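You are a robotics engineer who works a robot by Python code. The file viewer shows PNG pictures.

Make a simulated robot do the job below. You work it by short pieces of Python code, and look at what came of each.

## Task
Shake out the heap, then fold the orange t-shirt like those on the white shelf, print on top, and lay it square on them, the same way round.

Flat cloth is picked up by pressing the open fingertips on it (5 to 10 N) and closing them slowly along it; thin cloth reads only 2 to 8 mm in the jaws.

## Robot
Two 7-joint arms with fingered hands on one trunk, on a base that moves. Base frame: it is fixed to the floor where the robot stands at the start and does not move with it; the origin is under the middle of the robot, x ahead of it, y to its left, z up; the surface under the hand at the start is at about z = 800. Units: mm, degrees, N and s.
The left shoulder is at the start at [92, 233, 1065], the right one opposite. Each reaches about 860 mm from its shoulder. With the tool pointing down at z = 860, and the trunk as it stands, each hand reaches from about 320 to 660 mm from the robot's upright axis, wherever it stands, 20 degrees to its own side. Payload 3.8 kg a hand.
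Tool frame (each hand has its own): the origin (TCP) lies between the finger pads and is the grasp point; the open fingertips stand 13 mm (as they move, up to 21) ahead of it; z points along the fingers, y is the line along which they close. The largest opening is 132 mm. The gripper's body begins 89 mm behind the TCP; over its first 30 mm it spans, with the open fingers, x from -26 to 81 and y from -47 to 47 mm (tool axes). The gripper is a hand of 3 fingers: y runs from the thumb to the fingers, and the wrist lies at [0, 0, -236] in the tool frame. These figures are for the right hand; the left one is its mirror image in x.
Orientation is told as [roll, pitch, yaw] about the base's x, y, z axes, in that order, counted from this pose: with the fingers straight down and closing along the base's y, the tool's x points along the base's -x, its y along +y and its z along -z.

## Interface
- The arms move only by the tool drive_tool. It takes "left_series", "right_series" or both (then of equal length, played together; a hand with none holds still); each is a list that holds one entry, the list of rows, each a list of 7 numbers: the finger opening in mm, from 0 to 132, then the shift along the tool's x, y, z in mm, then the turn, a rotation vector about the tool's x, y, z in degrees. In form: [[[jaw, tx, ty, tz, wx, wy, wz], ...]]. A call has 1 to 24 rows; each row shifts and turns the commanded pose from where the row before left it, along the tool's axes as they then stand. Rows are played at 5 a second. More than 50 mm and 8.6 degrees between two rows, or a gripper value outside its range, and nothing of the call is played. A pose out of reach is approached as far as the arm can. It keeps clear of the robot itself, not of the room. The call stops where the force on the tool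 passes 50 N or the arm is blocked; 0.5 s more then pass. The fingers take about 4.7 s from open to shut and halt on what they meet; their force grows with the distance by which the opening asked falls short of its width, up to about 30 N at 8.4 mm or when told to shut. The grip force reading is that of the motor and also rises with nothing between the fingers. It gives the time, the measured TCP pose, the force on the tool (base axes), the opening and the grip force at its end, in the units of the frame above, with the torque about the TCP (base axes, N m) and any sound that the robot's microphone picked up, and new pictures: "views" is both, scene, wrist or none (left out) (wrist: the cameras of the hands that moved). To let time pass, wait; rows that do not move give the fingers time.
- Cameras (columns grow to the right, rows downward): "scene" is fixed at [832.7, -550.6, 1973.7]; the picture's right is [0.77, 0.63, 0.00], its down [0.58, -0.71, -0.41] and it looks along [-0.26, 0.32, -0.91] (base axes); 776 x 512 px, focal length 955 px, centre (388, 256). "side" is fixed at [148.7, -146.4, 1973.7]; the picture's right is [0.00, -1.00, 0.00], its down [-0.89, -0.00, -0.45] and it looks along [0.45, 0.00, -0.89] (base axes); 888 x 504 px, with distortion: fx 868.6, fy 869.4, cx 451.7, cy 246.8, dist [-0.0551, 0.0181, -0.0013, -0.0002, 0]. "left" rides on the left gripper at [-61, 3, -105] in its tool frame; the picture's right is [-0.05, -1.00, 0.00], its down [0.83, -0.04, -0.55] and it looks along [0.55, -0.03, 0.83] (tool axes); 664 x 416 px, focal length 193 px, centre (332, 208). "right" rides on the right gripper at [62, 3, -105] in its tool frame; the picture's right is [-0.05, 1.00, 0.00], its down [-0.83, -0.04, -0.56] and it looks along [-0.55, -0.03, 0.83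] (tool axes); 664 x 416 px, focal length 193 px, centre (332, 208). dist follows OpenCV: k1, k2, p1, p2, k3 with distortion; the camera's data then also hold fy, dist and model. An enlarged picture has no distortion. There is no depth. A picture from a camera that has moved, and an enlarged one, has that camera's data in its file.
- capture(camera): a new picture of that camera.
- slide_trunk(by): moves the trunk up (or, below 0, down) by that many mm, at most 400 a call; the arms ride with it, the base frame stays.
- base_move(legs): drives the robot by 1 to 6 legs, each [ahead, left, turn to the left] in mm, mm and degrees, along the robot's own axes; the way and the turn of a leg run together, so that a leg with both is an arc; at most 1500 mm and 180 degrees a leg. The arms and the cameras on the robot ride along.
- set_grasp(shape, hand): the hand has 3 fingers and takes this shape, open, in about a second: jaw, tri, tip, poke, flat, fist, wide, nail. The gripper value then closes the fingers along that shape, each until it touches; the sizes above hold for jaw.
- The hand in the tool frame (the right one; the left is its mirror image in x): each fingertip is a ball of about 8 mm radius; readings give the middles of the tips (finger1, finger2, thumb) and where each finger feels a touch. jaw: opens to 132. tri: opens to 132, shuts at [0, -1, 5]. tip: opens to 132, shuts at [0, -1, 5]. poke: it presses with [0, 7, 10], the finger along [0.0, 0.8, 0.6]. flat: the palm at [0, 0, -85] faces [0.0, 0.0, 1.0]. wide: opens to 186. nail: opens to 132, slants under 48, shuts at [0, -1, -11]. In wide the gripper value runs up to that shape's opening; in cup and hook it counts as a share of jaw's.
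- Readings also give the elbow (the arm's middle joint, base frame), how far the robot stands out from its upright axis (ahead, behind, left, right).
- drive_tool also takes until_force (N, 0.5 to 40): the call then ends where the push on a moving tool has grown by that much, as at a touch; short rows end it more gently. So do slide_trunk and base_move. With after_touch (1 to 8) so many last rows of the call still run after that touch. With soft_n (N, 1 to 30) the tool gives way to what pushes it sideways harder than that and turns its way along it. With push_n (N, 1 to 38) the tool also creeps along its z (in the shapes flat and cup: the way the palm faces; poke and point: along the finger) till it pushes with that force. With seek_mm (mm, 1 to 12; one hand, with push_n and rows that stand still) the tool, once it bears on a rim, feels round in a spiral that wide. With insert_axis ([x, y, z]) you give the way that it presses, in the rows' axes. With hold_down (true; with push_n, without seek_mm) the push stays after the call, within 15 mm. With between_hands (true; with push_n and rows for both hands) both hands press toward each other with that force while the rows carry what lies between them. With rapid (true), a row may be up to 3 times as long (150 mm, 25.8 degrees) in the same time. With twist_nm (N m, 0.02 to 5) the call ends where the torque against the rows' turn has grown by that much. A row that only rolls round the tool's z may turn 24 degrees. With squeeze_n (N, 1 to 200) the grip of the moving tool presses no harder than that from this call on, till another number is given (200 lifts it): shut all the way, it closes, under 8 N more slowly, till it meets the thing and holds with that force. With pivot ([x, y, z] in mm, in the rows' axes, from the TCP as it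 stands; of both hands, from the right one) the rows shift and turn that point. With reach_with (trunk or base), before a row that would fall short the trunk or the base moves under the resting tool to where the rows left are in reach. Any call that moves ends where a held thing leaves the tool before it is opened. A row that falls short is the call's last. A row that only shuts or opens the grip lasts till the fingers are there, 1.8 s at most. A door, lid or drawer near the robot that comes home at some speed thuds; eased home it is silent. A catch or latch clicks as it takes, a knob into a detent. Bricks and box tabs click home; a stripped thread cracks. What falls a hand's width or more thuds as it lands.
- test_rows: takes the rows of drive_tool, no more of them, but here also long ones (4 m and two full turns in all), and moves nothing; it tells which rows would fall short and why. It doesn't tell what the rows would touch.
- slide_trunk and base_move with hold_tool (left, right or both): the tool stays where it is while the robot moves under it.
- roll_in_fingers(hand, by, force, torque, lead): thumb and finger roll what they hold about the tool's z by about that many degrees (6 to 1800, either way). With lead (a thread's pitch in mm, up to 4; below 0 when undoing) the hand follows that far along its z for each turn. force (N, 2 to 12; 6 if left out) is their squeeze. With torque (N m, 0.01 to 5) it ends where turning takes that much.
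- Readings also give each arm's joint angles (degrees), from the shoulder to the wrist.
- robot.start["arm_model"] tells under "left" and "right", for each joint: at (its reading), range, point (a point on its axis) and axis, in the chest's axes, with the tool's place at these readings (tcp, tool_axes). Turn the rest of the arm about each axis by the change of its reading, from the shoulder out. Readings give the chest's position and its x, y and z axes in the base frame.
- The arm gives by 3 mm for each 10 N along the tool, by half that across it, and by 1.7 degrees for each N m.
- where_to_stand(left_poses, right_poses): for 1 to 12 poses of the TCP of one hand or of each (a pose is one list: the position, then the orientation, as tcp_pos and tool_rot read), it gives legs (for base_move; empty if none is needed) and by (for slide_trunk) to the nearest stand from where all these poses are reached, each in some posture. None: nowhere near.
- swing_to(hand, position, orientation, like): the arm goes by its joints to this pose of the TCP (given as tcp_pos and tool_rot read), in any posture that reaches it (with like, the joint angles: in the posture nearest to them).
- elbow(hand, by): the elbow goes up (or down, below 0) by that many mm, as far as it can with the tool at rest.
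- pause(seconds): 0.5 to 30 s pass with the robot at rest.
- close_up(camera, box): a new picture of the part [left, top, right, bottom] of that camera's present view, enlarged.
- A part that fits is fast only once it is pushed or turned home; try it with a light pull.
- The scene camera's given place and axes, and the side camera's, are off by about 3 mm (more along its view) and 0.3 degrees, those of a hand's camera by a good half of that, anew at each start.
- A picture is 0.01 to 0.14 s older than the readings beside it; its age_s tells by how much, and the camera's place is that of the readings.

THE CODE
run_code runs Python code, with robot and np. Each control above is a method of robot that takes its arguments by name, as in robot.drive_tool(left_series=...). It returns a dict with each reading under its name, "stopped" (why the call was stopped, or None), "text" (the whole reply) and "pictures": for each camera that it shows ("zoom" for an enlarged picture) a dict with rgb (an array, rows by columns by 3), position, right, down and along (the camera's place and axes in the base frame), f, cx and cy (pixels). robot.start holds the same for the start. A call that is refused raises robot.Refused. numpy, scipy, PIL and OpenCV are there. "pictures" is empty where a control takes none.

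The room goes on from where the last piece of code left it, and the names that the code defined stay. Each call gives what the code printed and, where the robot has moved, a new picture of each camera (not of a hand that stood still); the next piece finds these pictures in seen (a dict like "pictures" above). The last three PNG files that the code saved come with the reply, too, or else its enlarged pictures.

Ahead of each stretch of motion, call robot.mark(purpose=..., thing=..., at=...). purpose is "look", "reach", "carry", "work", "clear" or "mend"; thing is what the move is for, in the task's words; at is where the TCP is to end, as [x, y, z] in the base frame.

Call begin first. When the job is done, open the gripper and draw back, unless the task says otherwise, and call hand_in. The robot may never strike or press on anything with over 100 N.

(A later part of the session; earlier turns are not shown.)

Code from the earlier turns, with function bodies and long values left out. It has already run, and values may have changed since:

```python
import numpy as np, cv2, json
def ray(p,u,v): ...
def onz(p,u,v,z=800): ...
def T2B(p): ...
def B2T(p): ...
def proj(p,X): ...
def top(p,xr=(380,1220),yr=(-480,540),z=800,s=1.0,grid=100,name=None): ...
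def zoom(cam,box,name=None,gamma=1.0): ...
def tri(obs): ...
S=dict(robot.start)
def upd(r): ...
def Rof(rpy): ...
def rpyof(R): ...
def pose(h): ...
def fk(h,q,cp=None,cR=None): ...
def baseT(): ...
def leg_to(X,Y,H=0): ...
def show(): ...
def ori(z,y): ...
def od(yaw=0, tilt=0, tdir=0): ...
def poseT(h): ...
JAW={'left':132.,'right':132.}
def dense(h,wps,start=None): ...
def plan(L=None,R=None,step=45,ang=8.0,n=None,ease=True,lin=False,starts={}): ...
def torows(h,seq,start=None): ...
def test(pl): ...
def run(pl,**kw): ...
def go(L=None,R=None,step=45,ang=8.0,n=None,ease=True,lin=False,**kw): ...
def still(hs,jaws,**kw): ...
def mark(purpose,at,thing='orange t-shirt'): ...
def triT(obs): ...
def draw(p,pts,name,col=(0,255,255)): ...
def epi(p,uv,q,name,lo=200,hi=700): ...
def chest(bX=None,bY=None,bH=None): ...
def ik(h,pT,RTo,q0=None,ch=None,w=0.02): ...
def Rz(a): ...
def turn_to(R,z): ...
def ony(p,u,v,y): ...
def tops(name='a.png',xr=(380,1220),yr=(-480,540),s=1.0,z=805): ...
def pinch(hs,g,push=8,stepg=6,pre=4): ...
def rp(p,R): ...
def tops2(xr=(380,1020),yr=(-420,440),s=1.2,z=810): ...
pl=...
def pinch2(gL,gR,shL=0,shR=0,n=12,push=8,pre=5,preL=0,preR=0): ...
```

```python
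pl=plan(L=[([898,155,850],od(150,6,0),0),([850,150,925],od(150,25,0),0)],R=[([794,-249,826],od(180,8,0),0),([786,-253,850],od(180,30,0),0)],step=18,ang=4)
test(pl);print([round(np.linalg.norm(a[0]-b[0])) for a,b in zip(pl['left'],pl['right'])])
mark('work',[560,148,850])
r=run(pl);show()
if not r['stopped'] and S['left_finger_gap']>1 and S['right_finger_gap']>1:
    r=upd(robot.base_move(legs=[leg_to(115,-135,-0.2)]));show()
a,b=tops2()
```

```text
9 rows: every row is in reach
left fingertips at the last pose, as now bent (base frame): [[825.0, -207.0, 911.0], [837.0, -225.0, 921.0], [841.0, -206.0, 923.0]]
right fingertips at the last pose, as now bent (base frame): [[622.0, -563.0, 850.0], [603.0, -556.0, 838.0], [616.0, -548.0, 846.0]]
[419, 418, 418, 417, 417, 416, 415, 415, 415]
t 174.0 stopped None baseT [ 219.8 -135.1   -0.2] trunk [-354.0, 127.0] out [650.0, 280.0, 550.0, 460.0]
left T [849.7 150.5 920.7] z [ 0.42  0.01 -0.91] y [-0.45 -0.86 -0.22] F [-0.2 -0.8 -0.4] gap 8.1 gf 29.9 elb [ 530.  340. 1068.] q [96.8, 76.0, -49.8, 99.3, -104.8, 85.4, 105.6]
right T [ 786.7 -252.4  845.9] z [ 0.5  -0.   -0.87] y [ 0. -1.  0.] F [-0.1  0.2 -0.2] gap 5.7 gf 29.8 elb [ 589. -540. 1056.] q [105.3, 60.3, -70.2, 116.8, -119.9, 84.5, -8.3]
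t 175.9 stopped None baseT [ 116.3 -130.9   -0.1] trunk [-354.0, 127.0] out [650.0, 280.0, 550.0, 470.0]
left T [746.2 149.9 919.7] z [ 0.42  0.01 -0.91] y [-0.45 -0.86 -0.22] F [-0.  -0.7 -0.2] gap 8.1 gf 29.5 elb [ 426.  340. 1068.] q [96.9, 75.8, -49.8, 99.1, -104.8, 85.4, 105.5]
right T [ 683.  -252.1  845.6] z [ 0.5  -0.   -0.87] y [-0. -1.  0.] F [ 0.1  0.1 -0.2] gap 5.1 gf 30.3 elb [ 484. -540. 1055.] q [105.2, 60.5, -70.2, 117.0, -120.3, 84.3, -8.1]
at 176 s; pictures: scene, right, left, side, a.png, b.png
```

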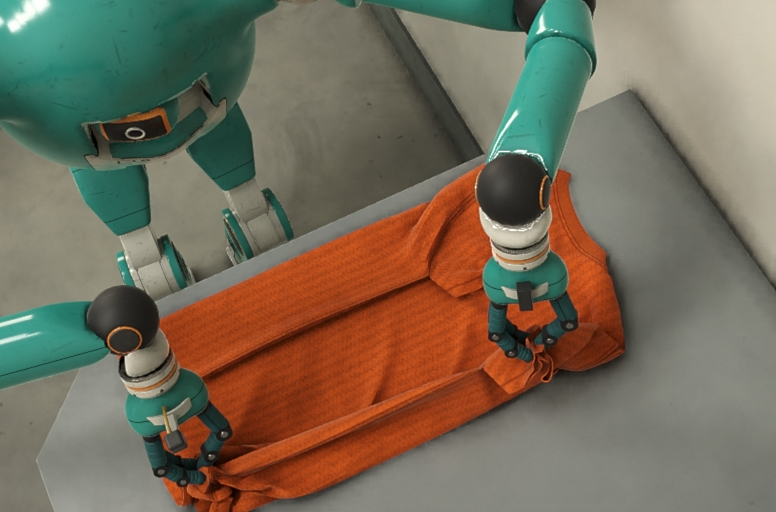

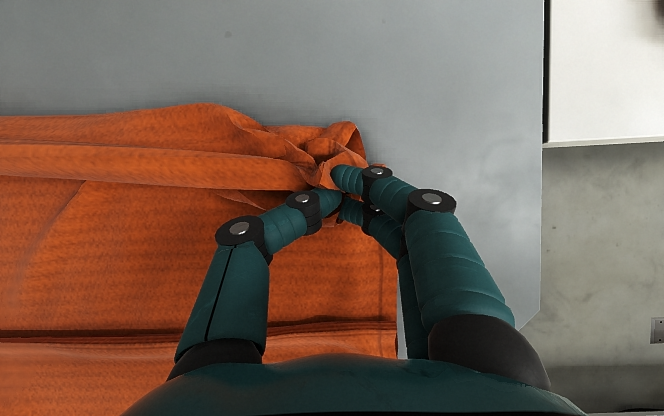

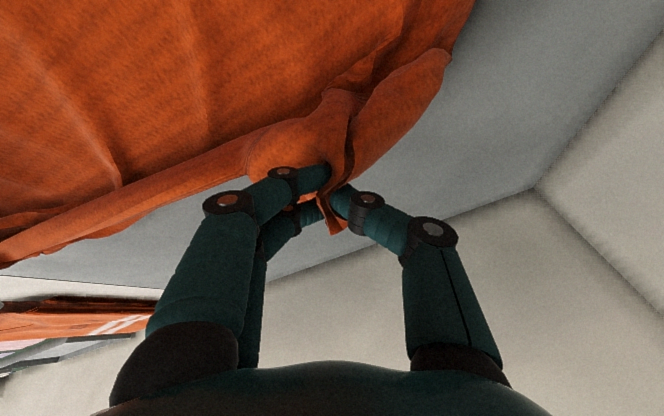

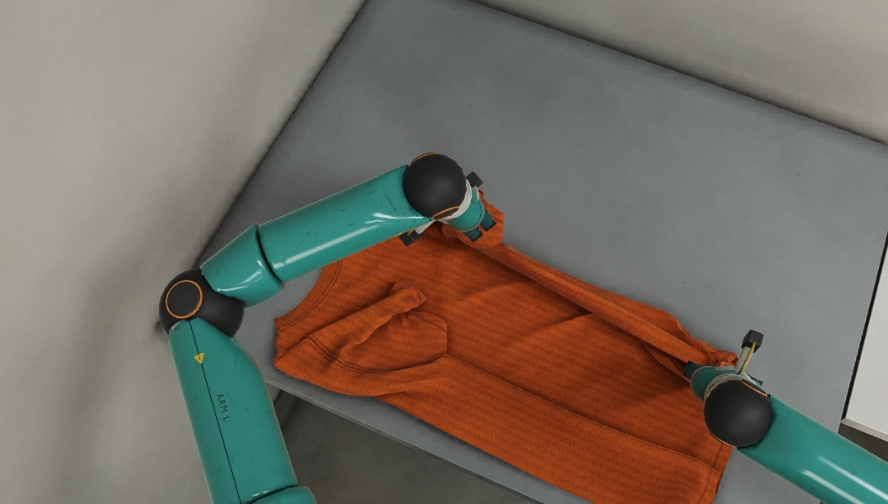

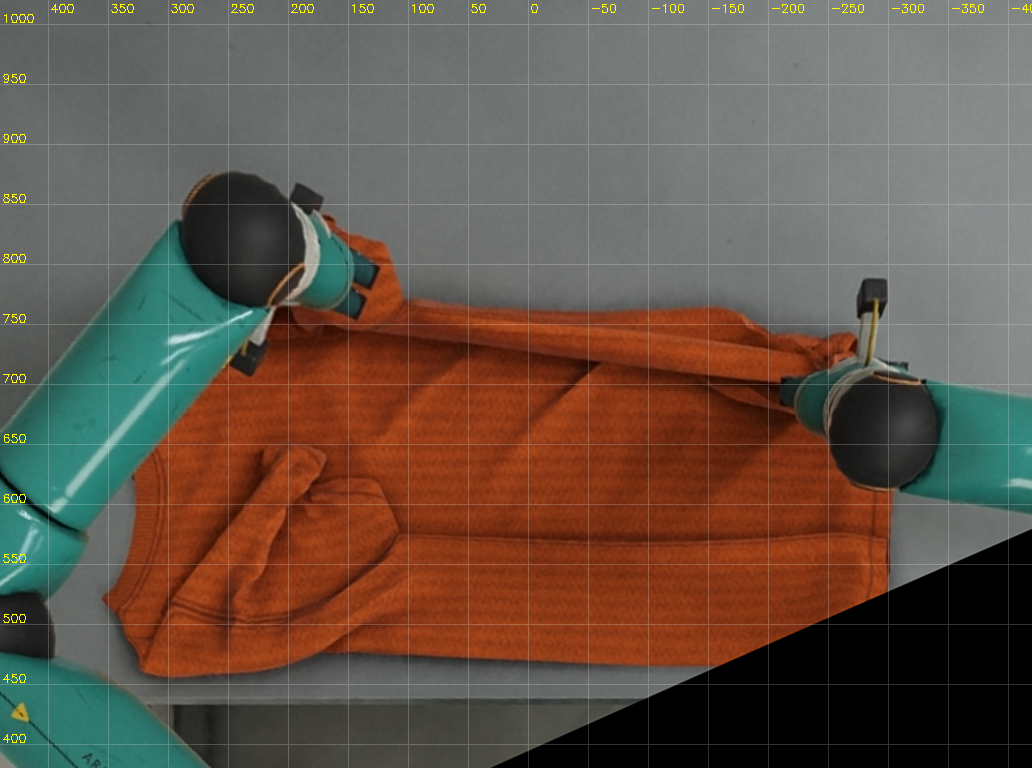

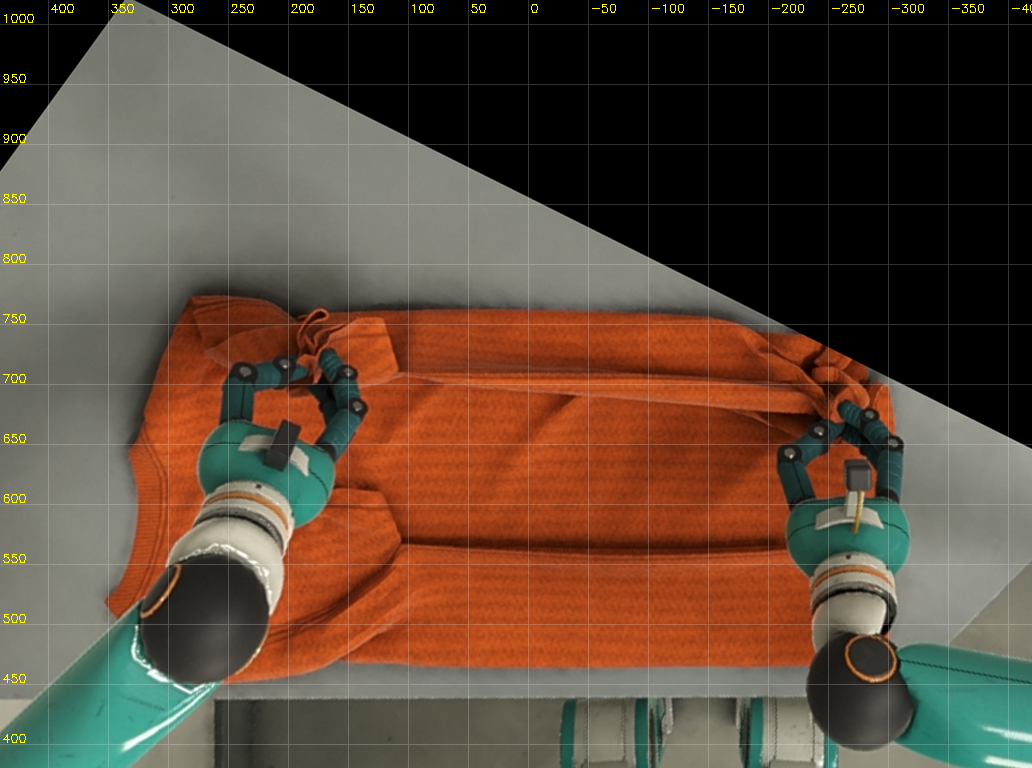

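```python
pl=plan(L=[([660,148,905],od(150,36,0),0),([588,146,858],od(150,42,0),0)],R=[([662,-256,845],od(180,40,0),0),([646,-259,836],od(180,46,0),0)],step=18,ang=4)
test(pl);print([round(np.linalg.norm(a[0]-b[0])) for a,b in zip(pl['left'],pl['right'])])
r=run(pl);show()
a,b=tops2()
```

```text
11 rows: left hand would fall short: row 11 (row 11: joint 4 at its end (1 is at the shoulder); short by 10.0 mm and 1.0 degrees; another posture of the arm reaches the last pose; with reach_with the robot looks for a place from which the rows are in reach)
left fingertips at the last pose, as now bent (base frame): [[587.0, -105.0, 846.0], [598.0, -121.0, 860.0], [601.0, -103.0, 860.0]]
right fingertips at the last pose, as now bent (base frame): [[491.0, -510.0, 843.0], [475.0, -504.0, 826.0], [485.0, -497.0, 836.0]]
[413, 411, 410, 409, 409, 408, 408, 408, 409, 409, 410]
t 179.3 stopped None baseT [ 116.  -131.    -0.1] trunk [-354.0, 127.0] out [560.0, 280.0, 590.0, 490.0]
left T [595.9 146.8 864.2] z [ 0.66 -0.   -0.75] y [-0.38 -0.87 -0.33] F [ 0.4 -1.   0. ] gap 8.1 gf 30.2 elb [306. 378. 907.] q [41.2, 65.6, 0.4, 143.7, -133.6, 96.5, 114.4]
right T [ 645.6 -259.3  836.2] z [ 0.72  0.   -0.69] y [ 0. -1.  0.] F [-0.2  0.2 -0.1] gap 4.5 gf 30.5 elb [ 472. -557. 1031.] q [99.4, 62.4, -75.1, 134.5, -145.0, 90.1, 6.7]
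at 180 s; pictures: scene, right, left, side, a.png, b.png
```

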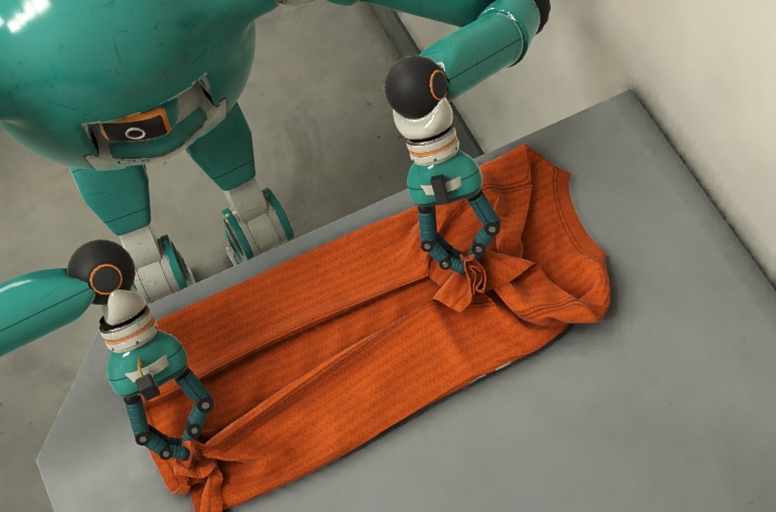

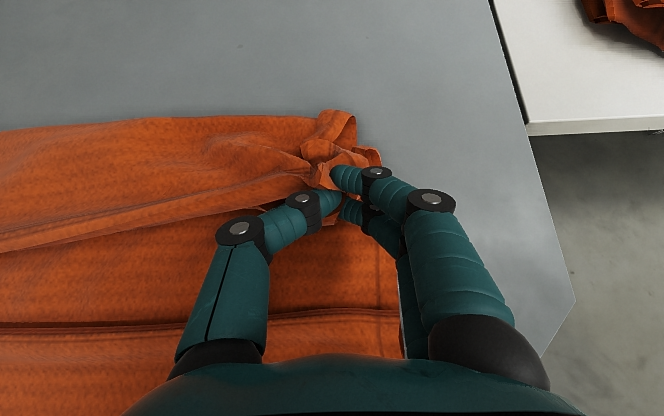

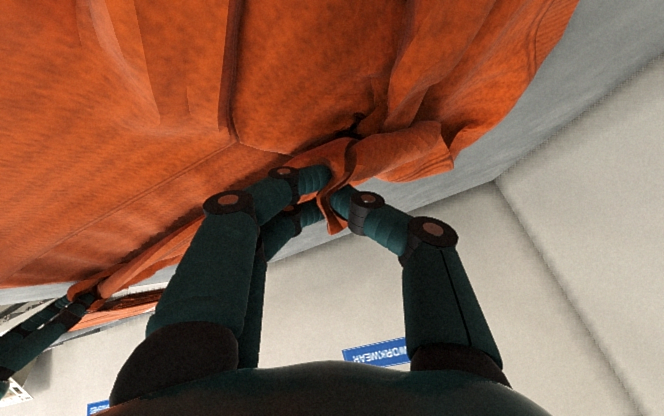

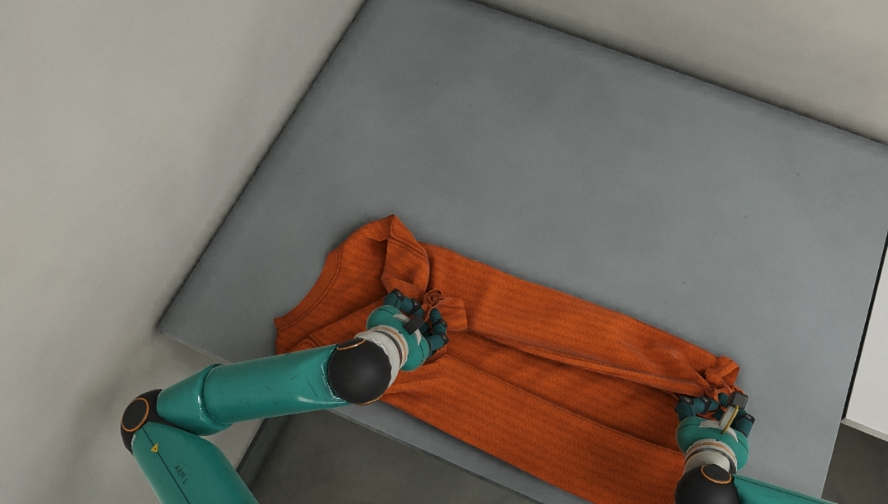

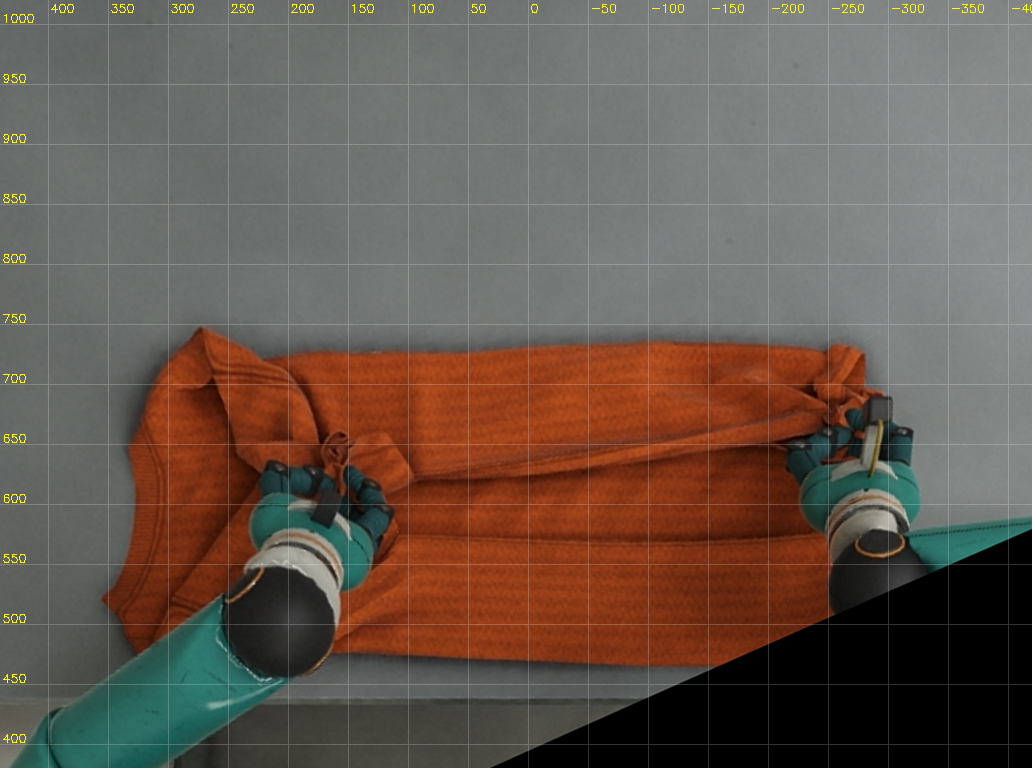

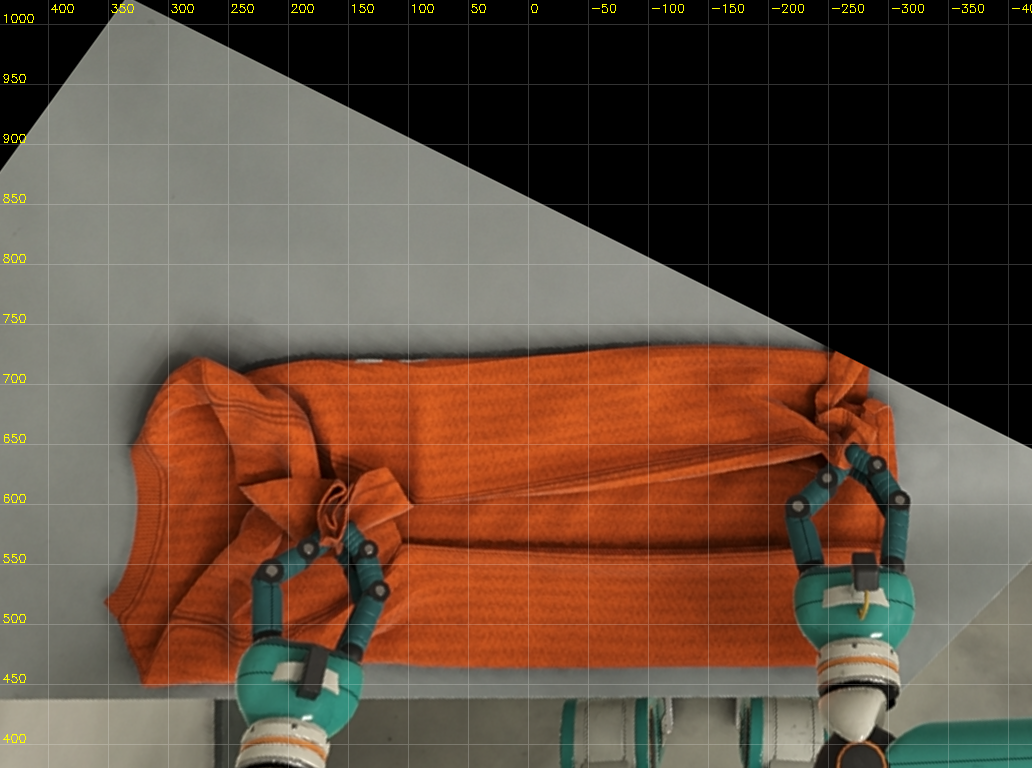

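```python
mark('work',[606,118,845])
pl=plan(L=[([606,118,846],od(150,36,0),0)],R=[([650,-262,826],od(180,46,0),0)],step=8,ang=3)
r=test(pl)
r=run(pl);show()
a,b=tops2()
z1=zoom('scene',[430,220,650,370],'c.png',.8)
```

```text
6 rows: every row is in reach
left fingertips at the last pose, as now bent (base frame): [[593.0, -137.0, 835.0], [604.0, -155.0, 847.0], [607.0, -136.0, 847.0]]
right fingertips at the last pose, as now bent (base frame): [[493.0, -514.0, 833.0], [479.0, -508.0, 815.0], [488.0, -501.0, 826.0]]
t 181.6 stopped None baseT [ 116.  -131.    -0.1] trunk [-354.0, 127.0] out [560.0, 280.0, 570.0, 490.0]
left T [606.4 118.4 846.2] z [ 0.59  0.   -0.81] y [-0.4  -0.87 -0.3 ] F [ 0.  -0.5  0.2] gap 8.1 gf 30.2 elb [346. 363. 915.] q [51.7, 65.0, -12.4, 139.7, -132.7, 99.1, 119.5]
right T [ 649.9 -261.6  826.5] z [ 0.72  0.   -0.69] y [-0. -1. -0.] F [-0.3  0.3  0.4] gap 4.5 gf 30.0 elb [ 470. -559. 1025.] q [98.1, 62.3, -75.7, 133.5, -147.0, 88.9, 7.2]
at 182 s; pictures: scene, right, left, side, a.png, b.png, c.png
```

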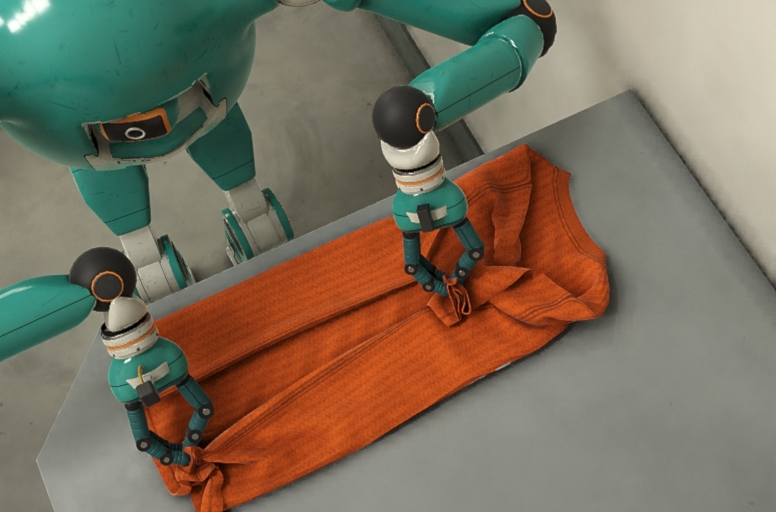

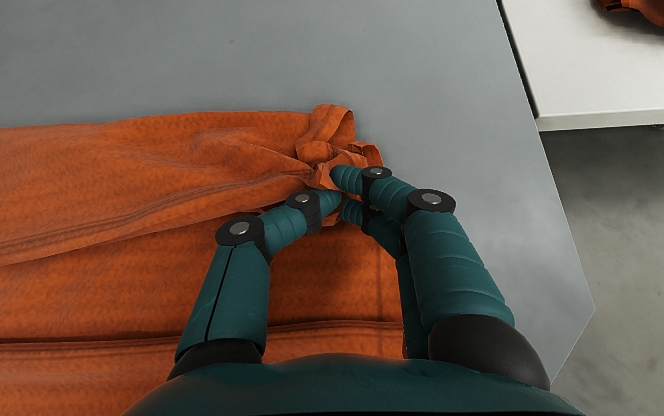

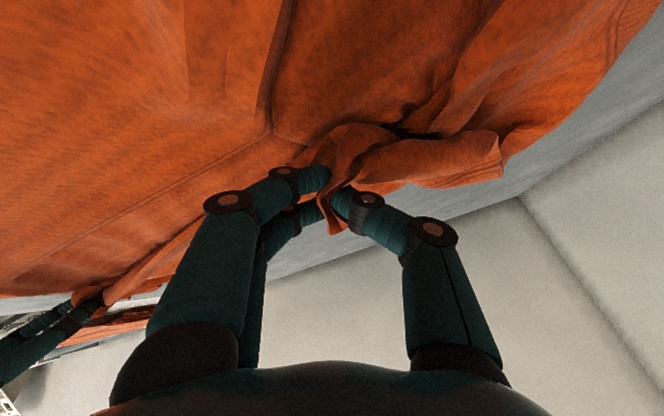

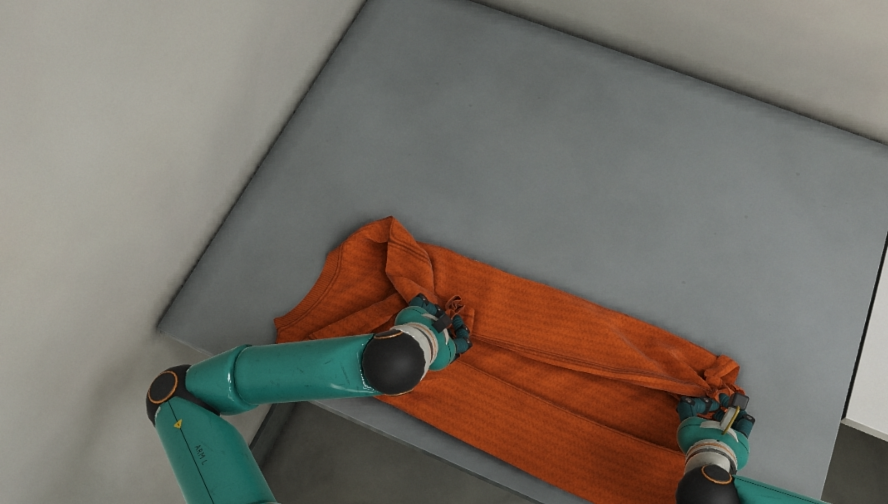

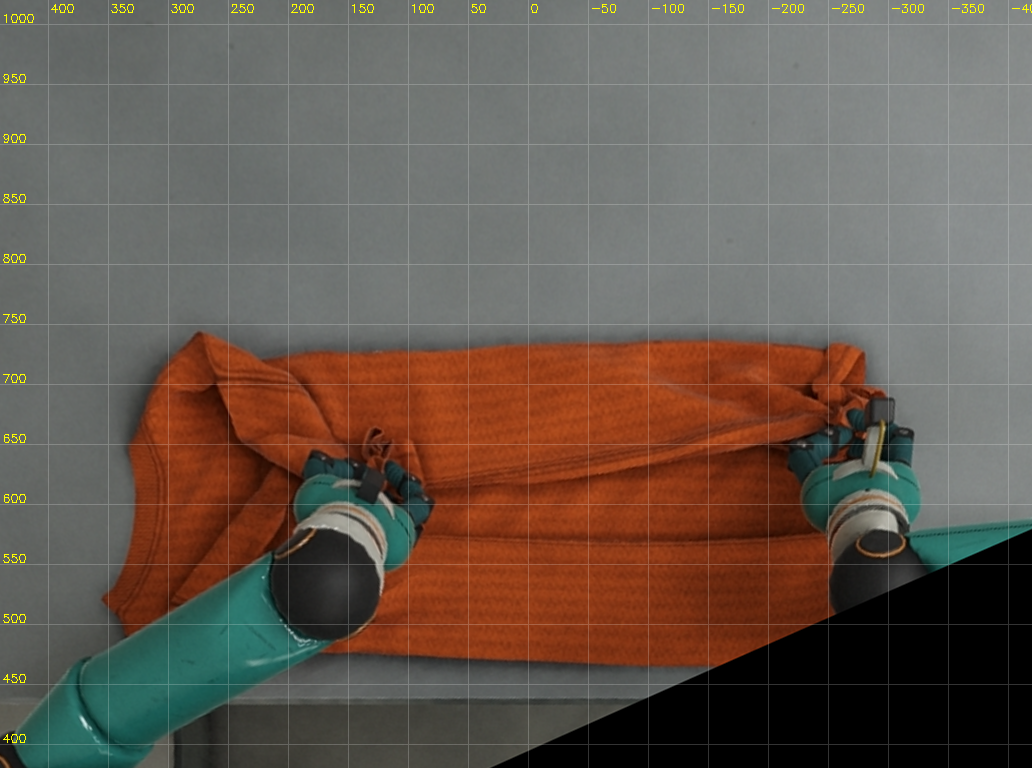

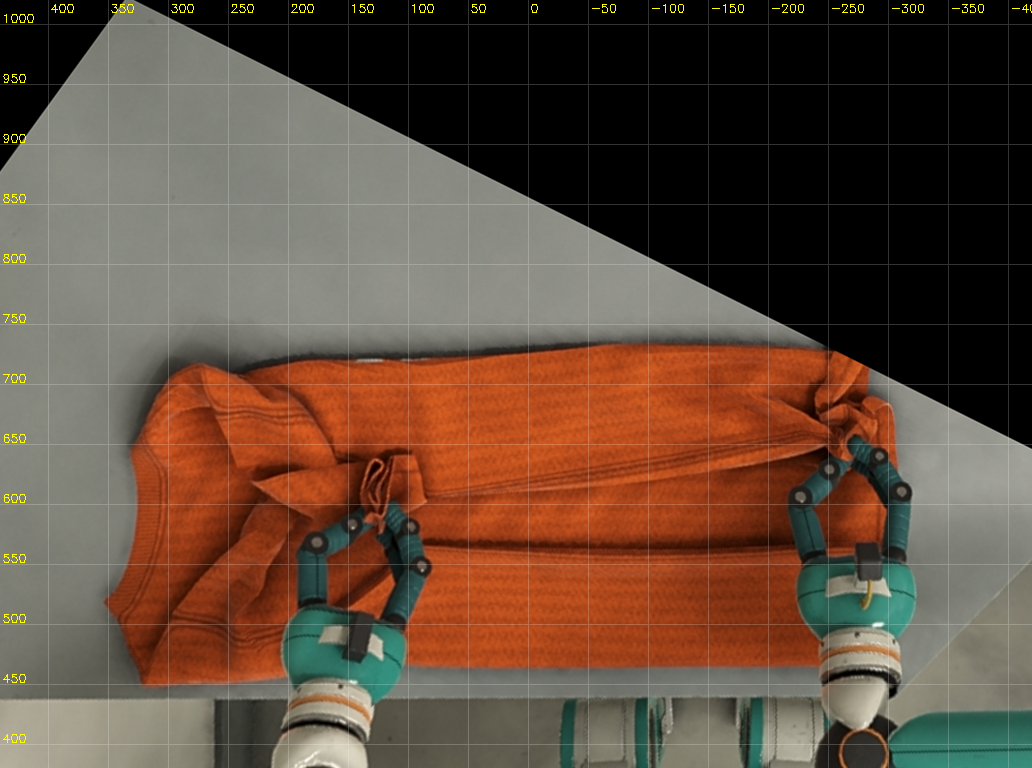

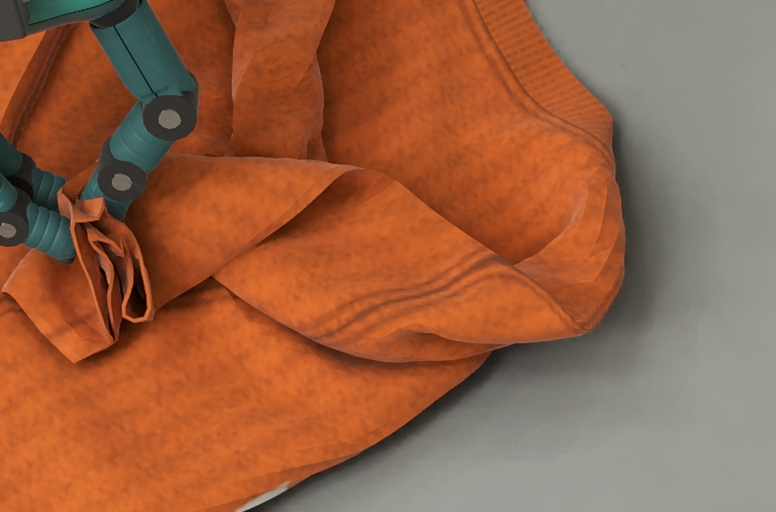

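```python
mark('clear',[600,110,930])
go(L=[([603,112,842],None,48)],R=[([648,-283,826],None,48)],n=10,ease=False)
pl=plan(L=[([590,108,875],od(150,28,0),56),([600,90,950],od(165,8,0),60)],R=[([630,-292,855],od(180,36,0),56),([640,-300,945],od(180,10,0),60)],step=22)
test(pl);run(pl);show()
a,b=tops2()
z1=zoom('scene',[430,120,670,370],'c.png',.8)
```

```text
7 rows: every row is in reach
left fingertips at the last pose, as now bent (base frame): [[556.0, -181.0, 941.0], [575.0, -195.0, 945.0], [606.0, -138.0, 947.0]]
right fingertips at the last pose, as now bent (base frame): [[461.0, -570.0, 941.0], [439.0, -560.0, 938.0], [477.0, -505.0, 940.0]]
t 186.4 stopped None baseT [ 116.  -131.    -0.1] trunk [-354.0, 127.0] out [590.0, 280.0, 540.0, 490.0]
left T [599.8  89.  950.2] z [ 0.14  0.   -0.99] y [-0.25 -0.97 -0.04] F [-0.1 -0.2  0. ] gap 58.5 gf 0.0 elb [ 441.  325. 1051.] q [94.0, 70.0, -33.4, 115.2, -88.5, 112.5, 140.3]
right T [ 639.5 -299.7  945.5] z [ 0.17 -0.   -0.99] y [ 0. -1.  0.] F [-0.2  0.1 -0.4] gap 58.2 gf 0.1 elb [ 465. -559. 1117.] q [115.8, 67.6, -63.1, 107.2, -85.8, 97.0, -23.5]
at 186 s; pictures: scene, right, left, side, a.png, b.png, c.png
```

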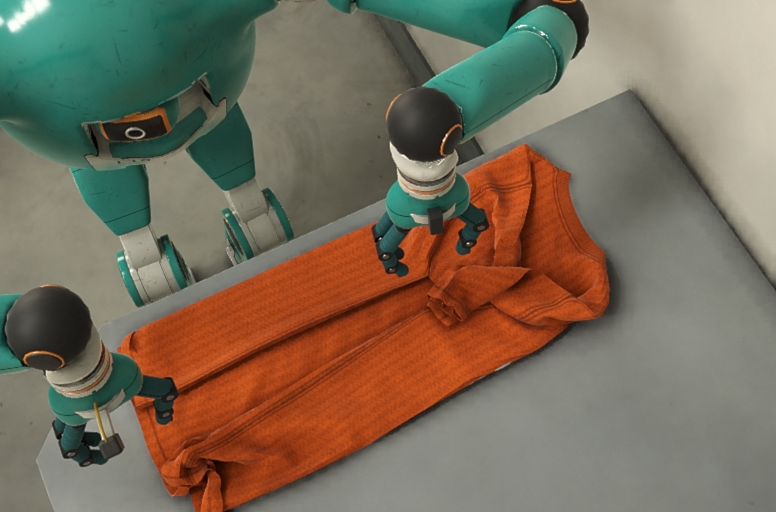

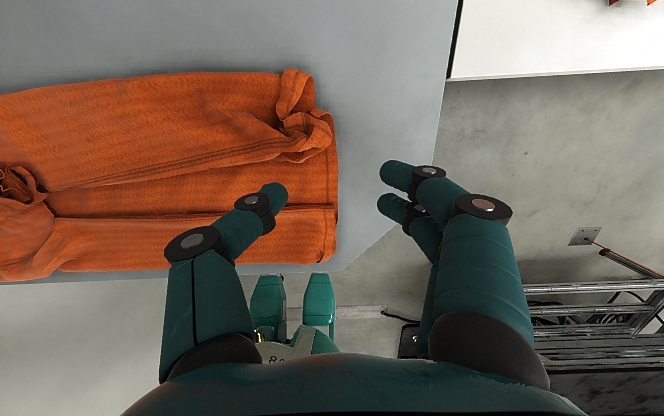

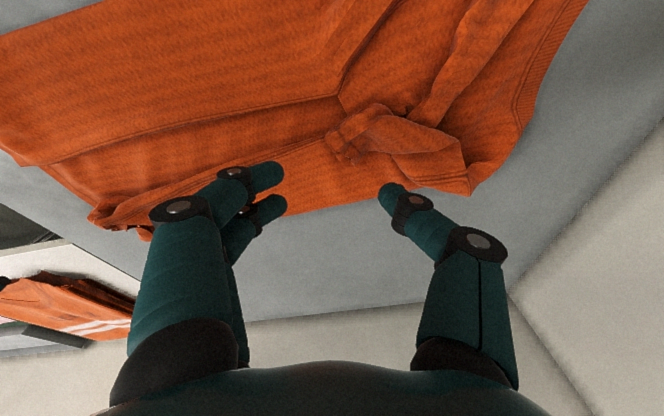

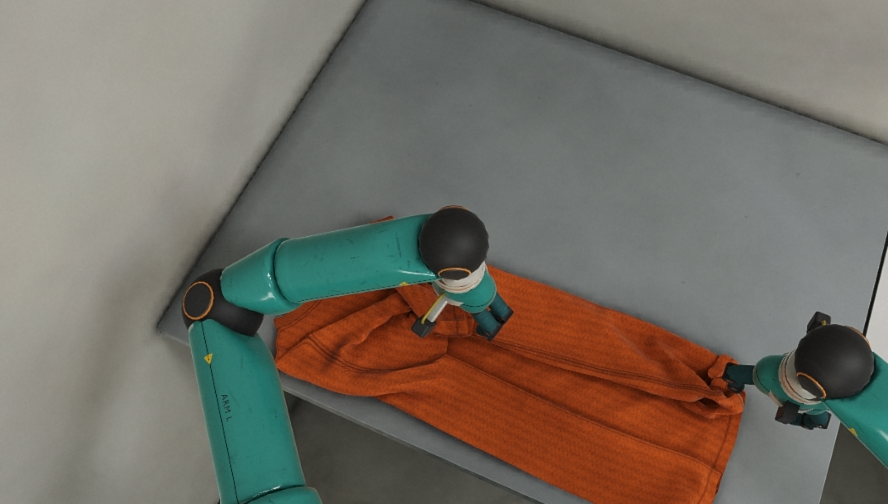

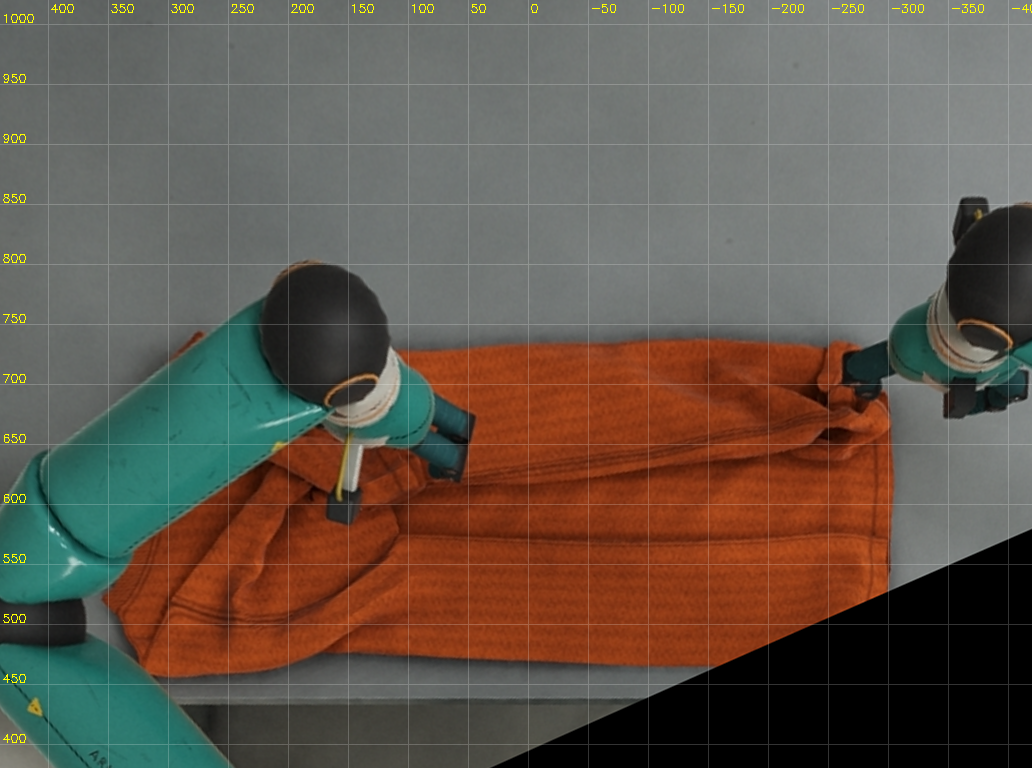

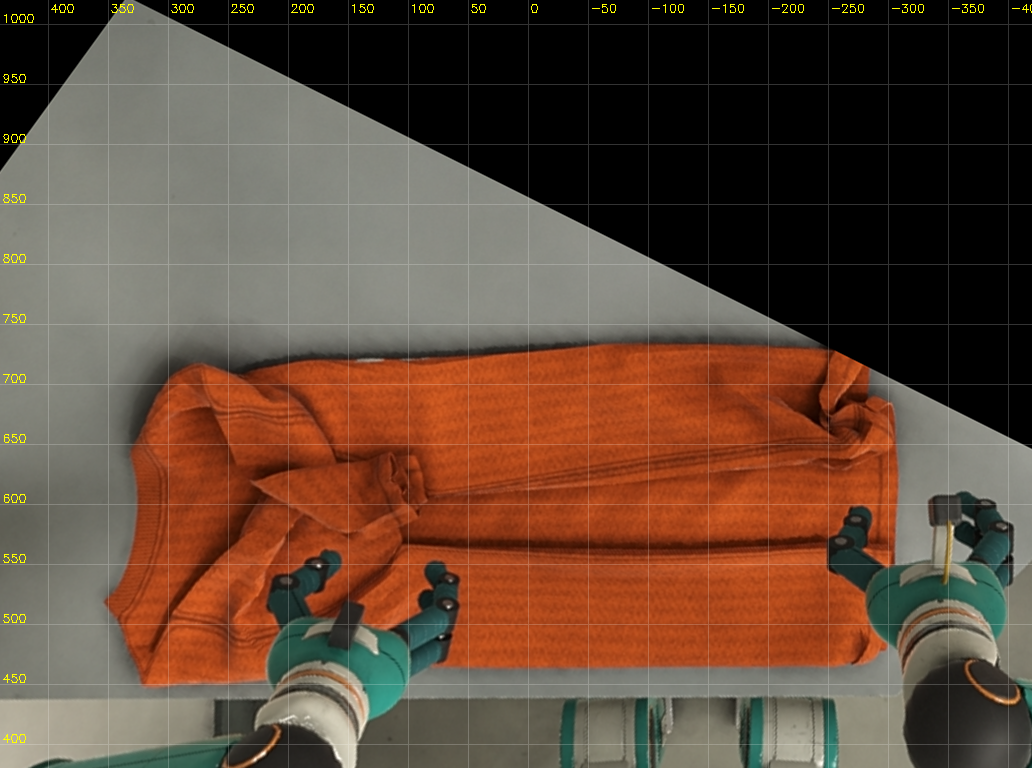

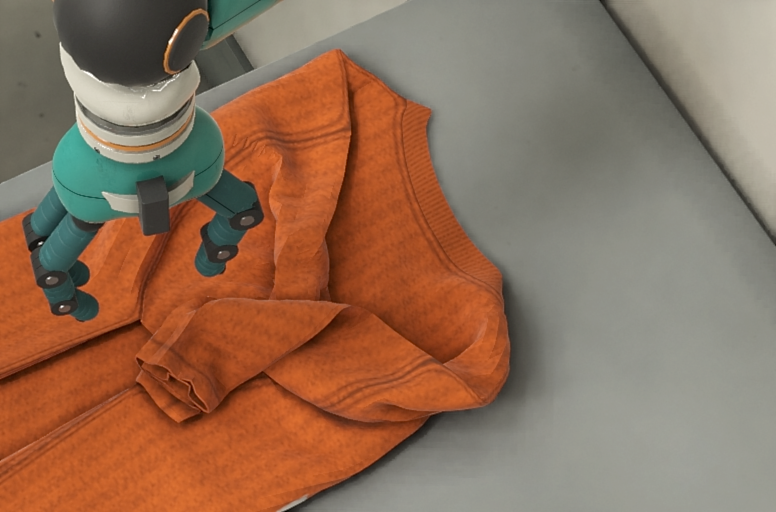

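```python
zr=zoom('right',[220,50,370,190],'a.png',.8)
z4=zoom('side',[650,320,790,440],'b.png',.7)
z1=zoom('scene',[130,410,280,512],'c.png',.8)
```

```text
at 186 s; pictures: a.png, b.png, c.png
```

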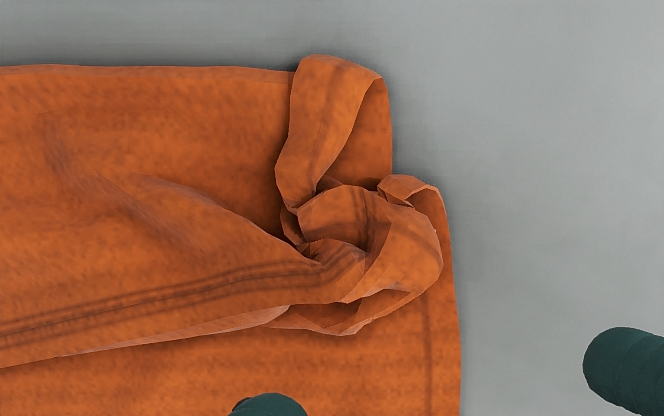

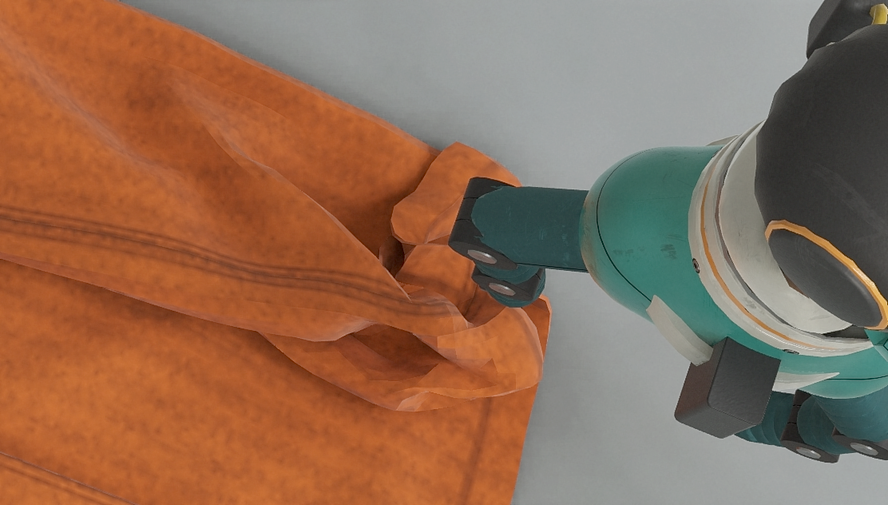

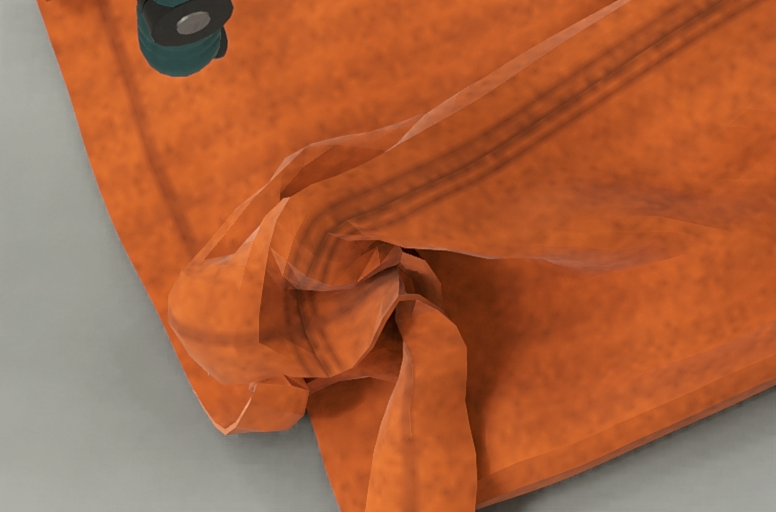

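```python
print('seam end',triT([(z1,332,376),(zr,362,187)]))
print('seam bend',triT([(z1,325,225),(zr,350,265),(z4,440,322)]))
print('lump outer',triT([(z1,172,310),(zr,441,258),(z4,540,375)]))
print('lump near',triT([(z1,300,150),(zr,345,333),(z4,405,410)]))
print('strap',triT([(z1,405,297),(zr,290,205)]))
print('under corner',triT([(z1,226,432),(zr,437,187)]))
print('strap top',triT([(zr,315,56),(z4,458,143)]))
```

```text
seam end (array([ 692., -272.,  838.]), array([0.9, 0.9]))
seam bend (array([ 662., -262.,  836.]), array([5.5, 5.9, 0.8]))
lump outer (array([ 662., -299.,  830.]), array([4.1, 5.6, 2. ]))
lump near (array([ 636., -260.,  822.]), array([2.4, 4.8, 3.6]))
strap (array([ 687., -249.,  851.]), array([1.6, 1.6]))
under corner (array([ 691., -299.,  834.]), array([0., 0.]))
strap top (array([ 738., -256.,  805.]), array([0.1, 0.1]))
at 186 s; pictures: none, as the robot has not moved
```

```python
mark('work',[668,-335,817])
pl=plan(L=[([660,20,880],od(175),40),([668,5,826],od(178),36)],R=[([680,-215,890],od(180),30),([692,-195,826],od(180),14)],step=20)
test(pl);run(pl)
r=still(['left'],[36]*5,push_n=4,hold_down=True);show()
pl=plan(R=[([694,-215,816],od(180),14),([686,-275,816],od(180),14),([668,-335,816],od(180),14),([660,-352,850],od(180),20)],step=11)
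run(pl);show()
zr=zoom('right',[150,60,400,280],'a.png',.8)
z4=zoom('side',[650,320,790,440],'b.png',.7)
z1=zoom('scene',[130,410,280,512],'c.png',.8)
```

```text
11 rows: every row is in reach
left fingertips at the last pose, as now bent (base frame): [[585.0, -296.0, 821.0], [607.0, -306.0, 821.0], [630.0, -233.0, 822.0]]
right fingertips at the last pose, as now bent (base frame): [[550.0, -500.0, 821.0], [528.0, -490.0, 821.0], [570.0, -426.0, 822.0]]
t 190.7 stopped None baseT [ 116.  -131.    -0.1] trunk [-354.0, 127.0] out [660.0, 280.0, 450.0, 370.0]
left T [667.8   5.8 816.8] z [-0.01  0.   -1.  ] y [-0.04 -1.    0.  ] F [-0.  -0.4  0.5] gap 35.4 gf 0.1 elb [ 495.  249. 1033.] q [101.8, 55.0, -63.1, 93.0, -94.0, 94.4, 147.9]
right T [ 693.5 -195.3  826.1] z [ 0.  0. -1.] y [ 0. -1.  0.] F [-0.1  0.1  0.1] gap 14.7 gf 0.1 elb [ 524. -442. 1057.] q [112.0, 42.5, -72.0, 79.5, -90.9, 91.0, -28.7]
t 194.8 stopped None baseT [ 116.  -131.    -0.1] trunk [-354.0, 127.0] out [630.0, 280.0, 450.0, 500.0]
left T [667.2  -0.3 815. ] z [ 0.   -0.02 -1.  ] y [-0.04 -1.    0.02] F [ -0.4 -12.9   4.5] gap 33.9 gf 0.1 elb [ 495.  248. 1031.] q [101.4, 54.8, -62.9, 93.4, -94.2, 93.4, 148.4]
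right T [ 659.4 -345.9  849.8] z [ 0.01  0.01 -1.  ] y [ 0.   -1.   -0.01] F [ 0.3 13.6 -1.8] gap 22.2 gf 0.0 elb [ 460. -573. 1075.] q [105.4, 68.3, -67.2, 98.2, -86.7, 90.9, -35.7]
at 195 s; pictures: scene, right, left, side, a.png, b.png, c.png
```

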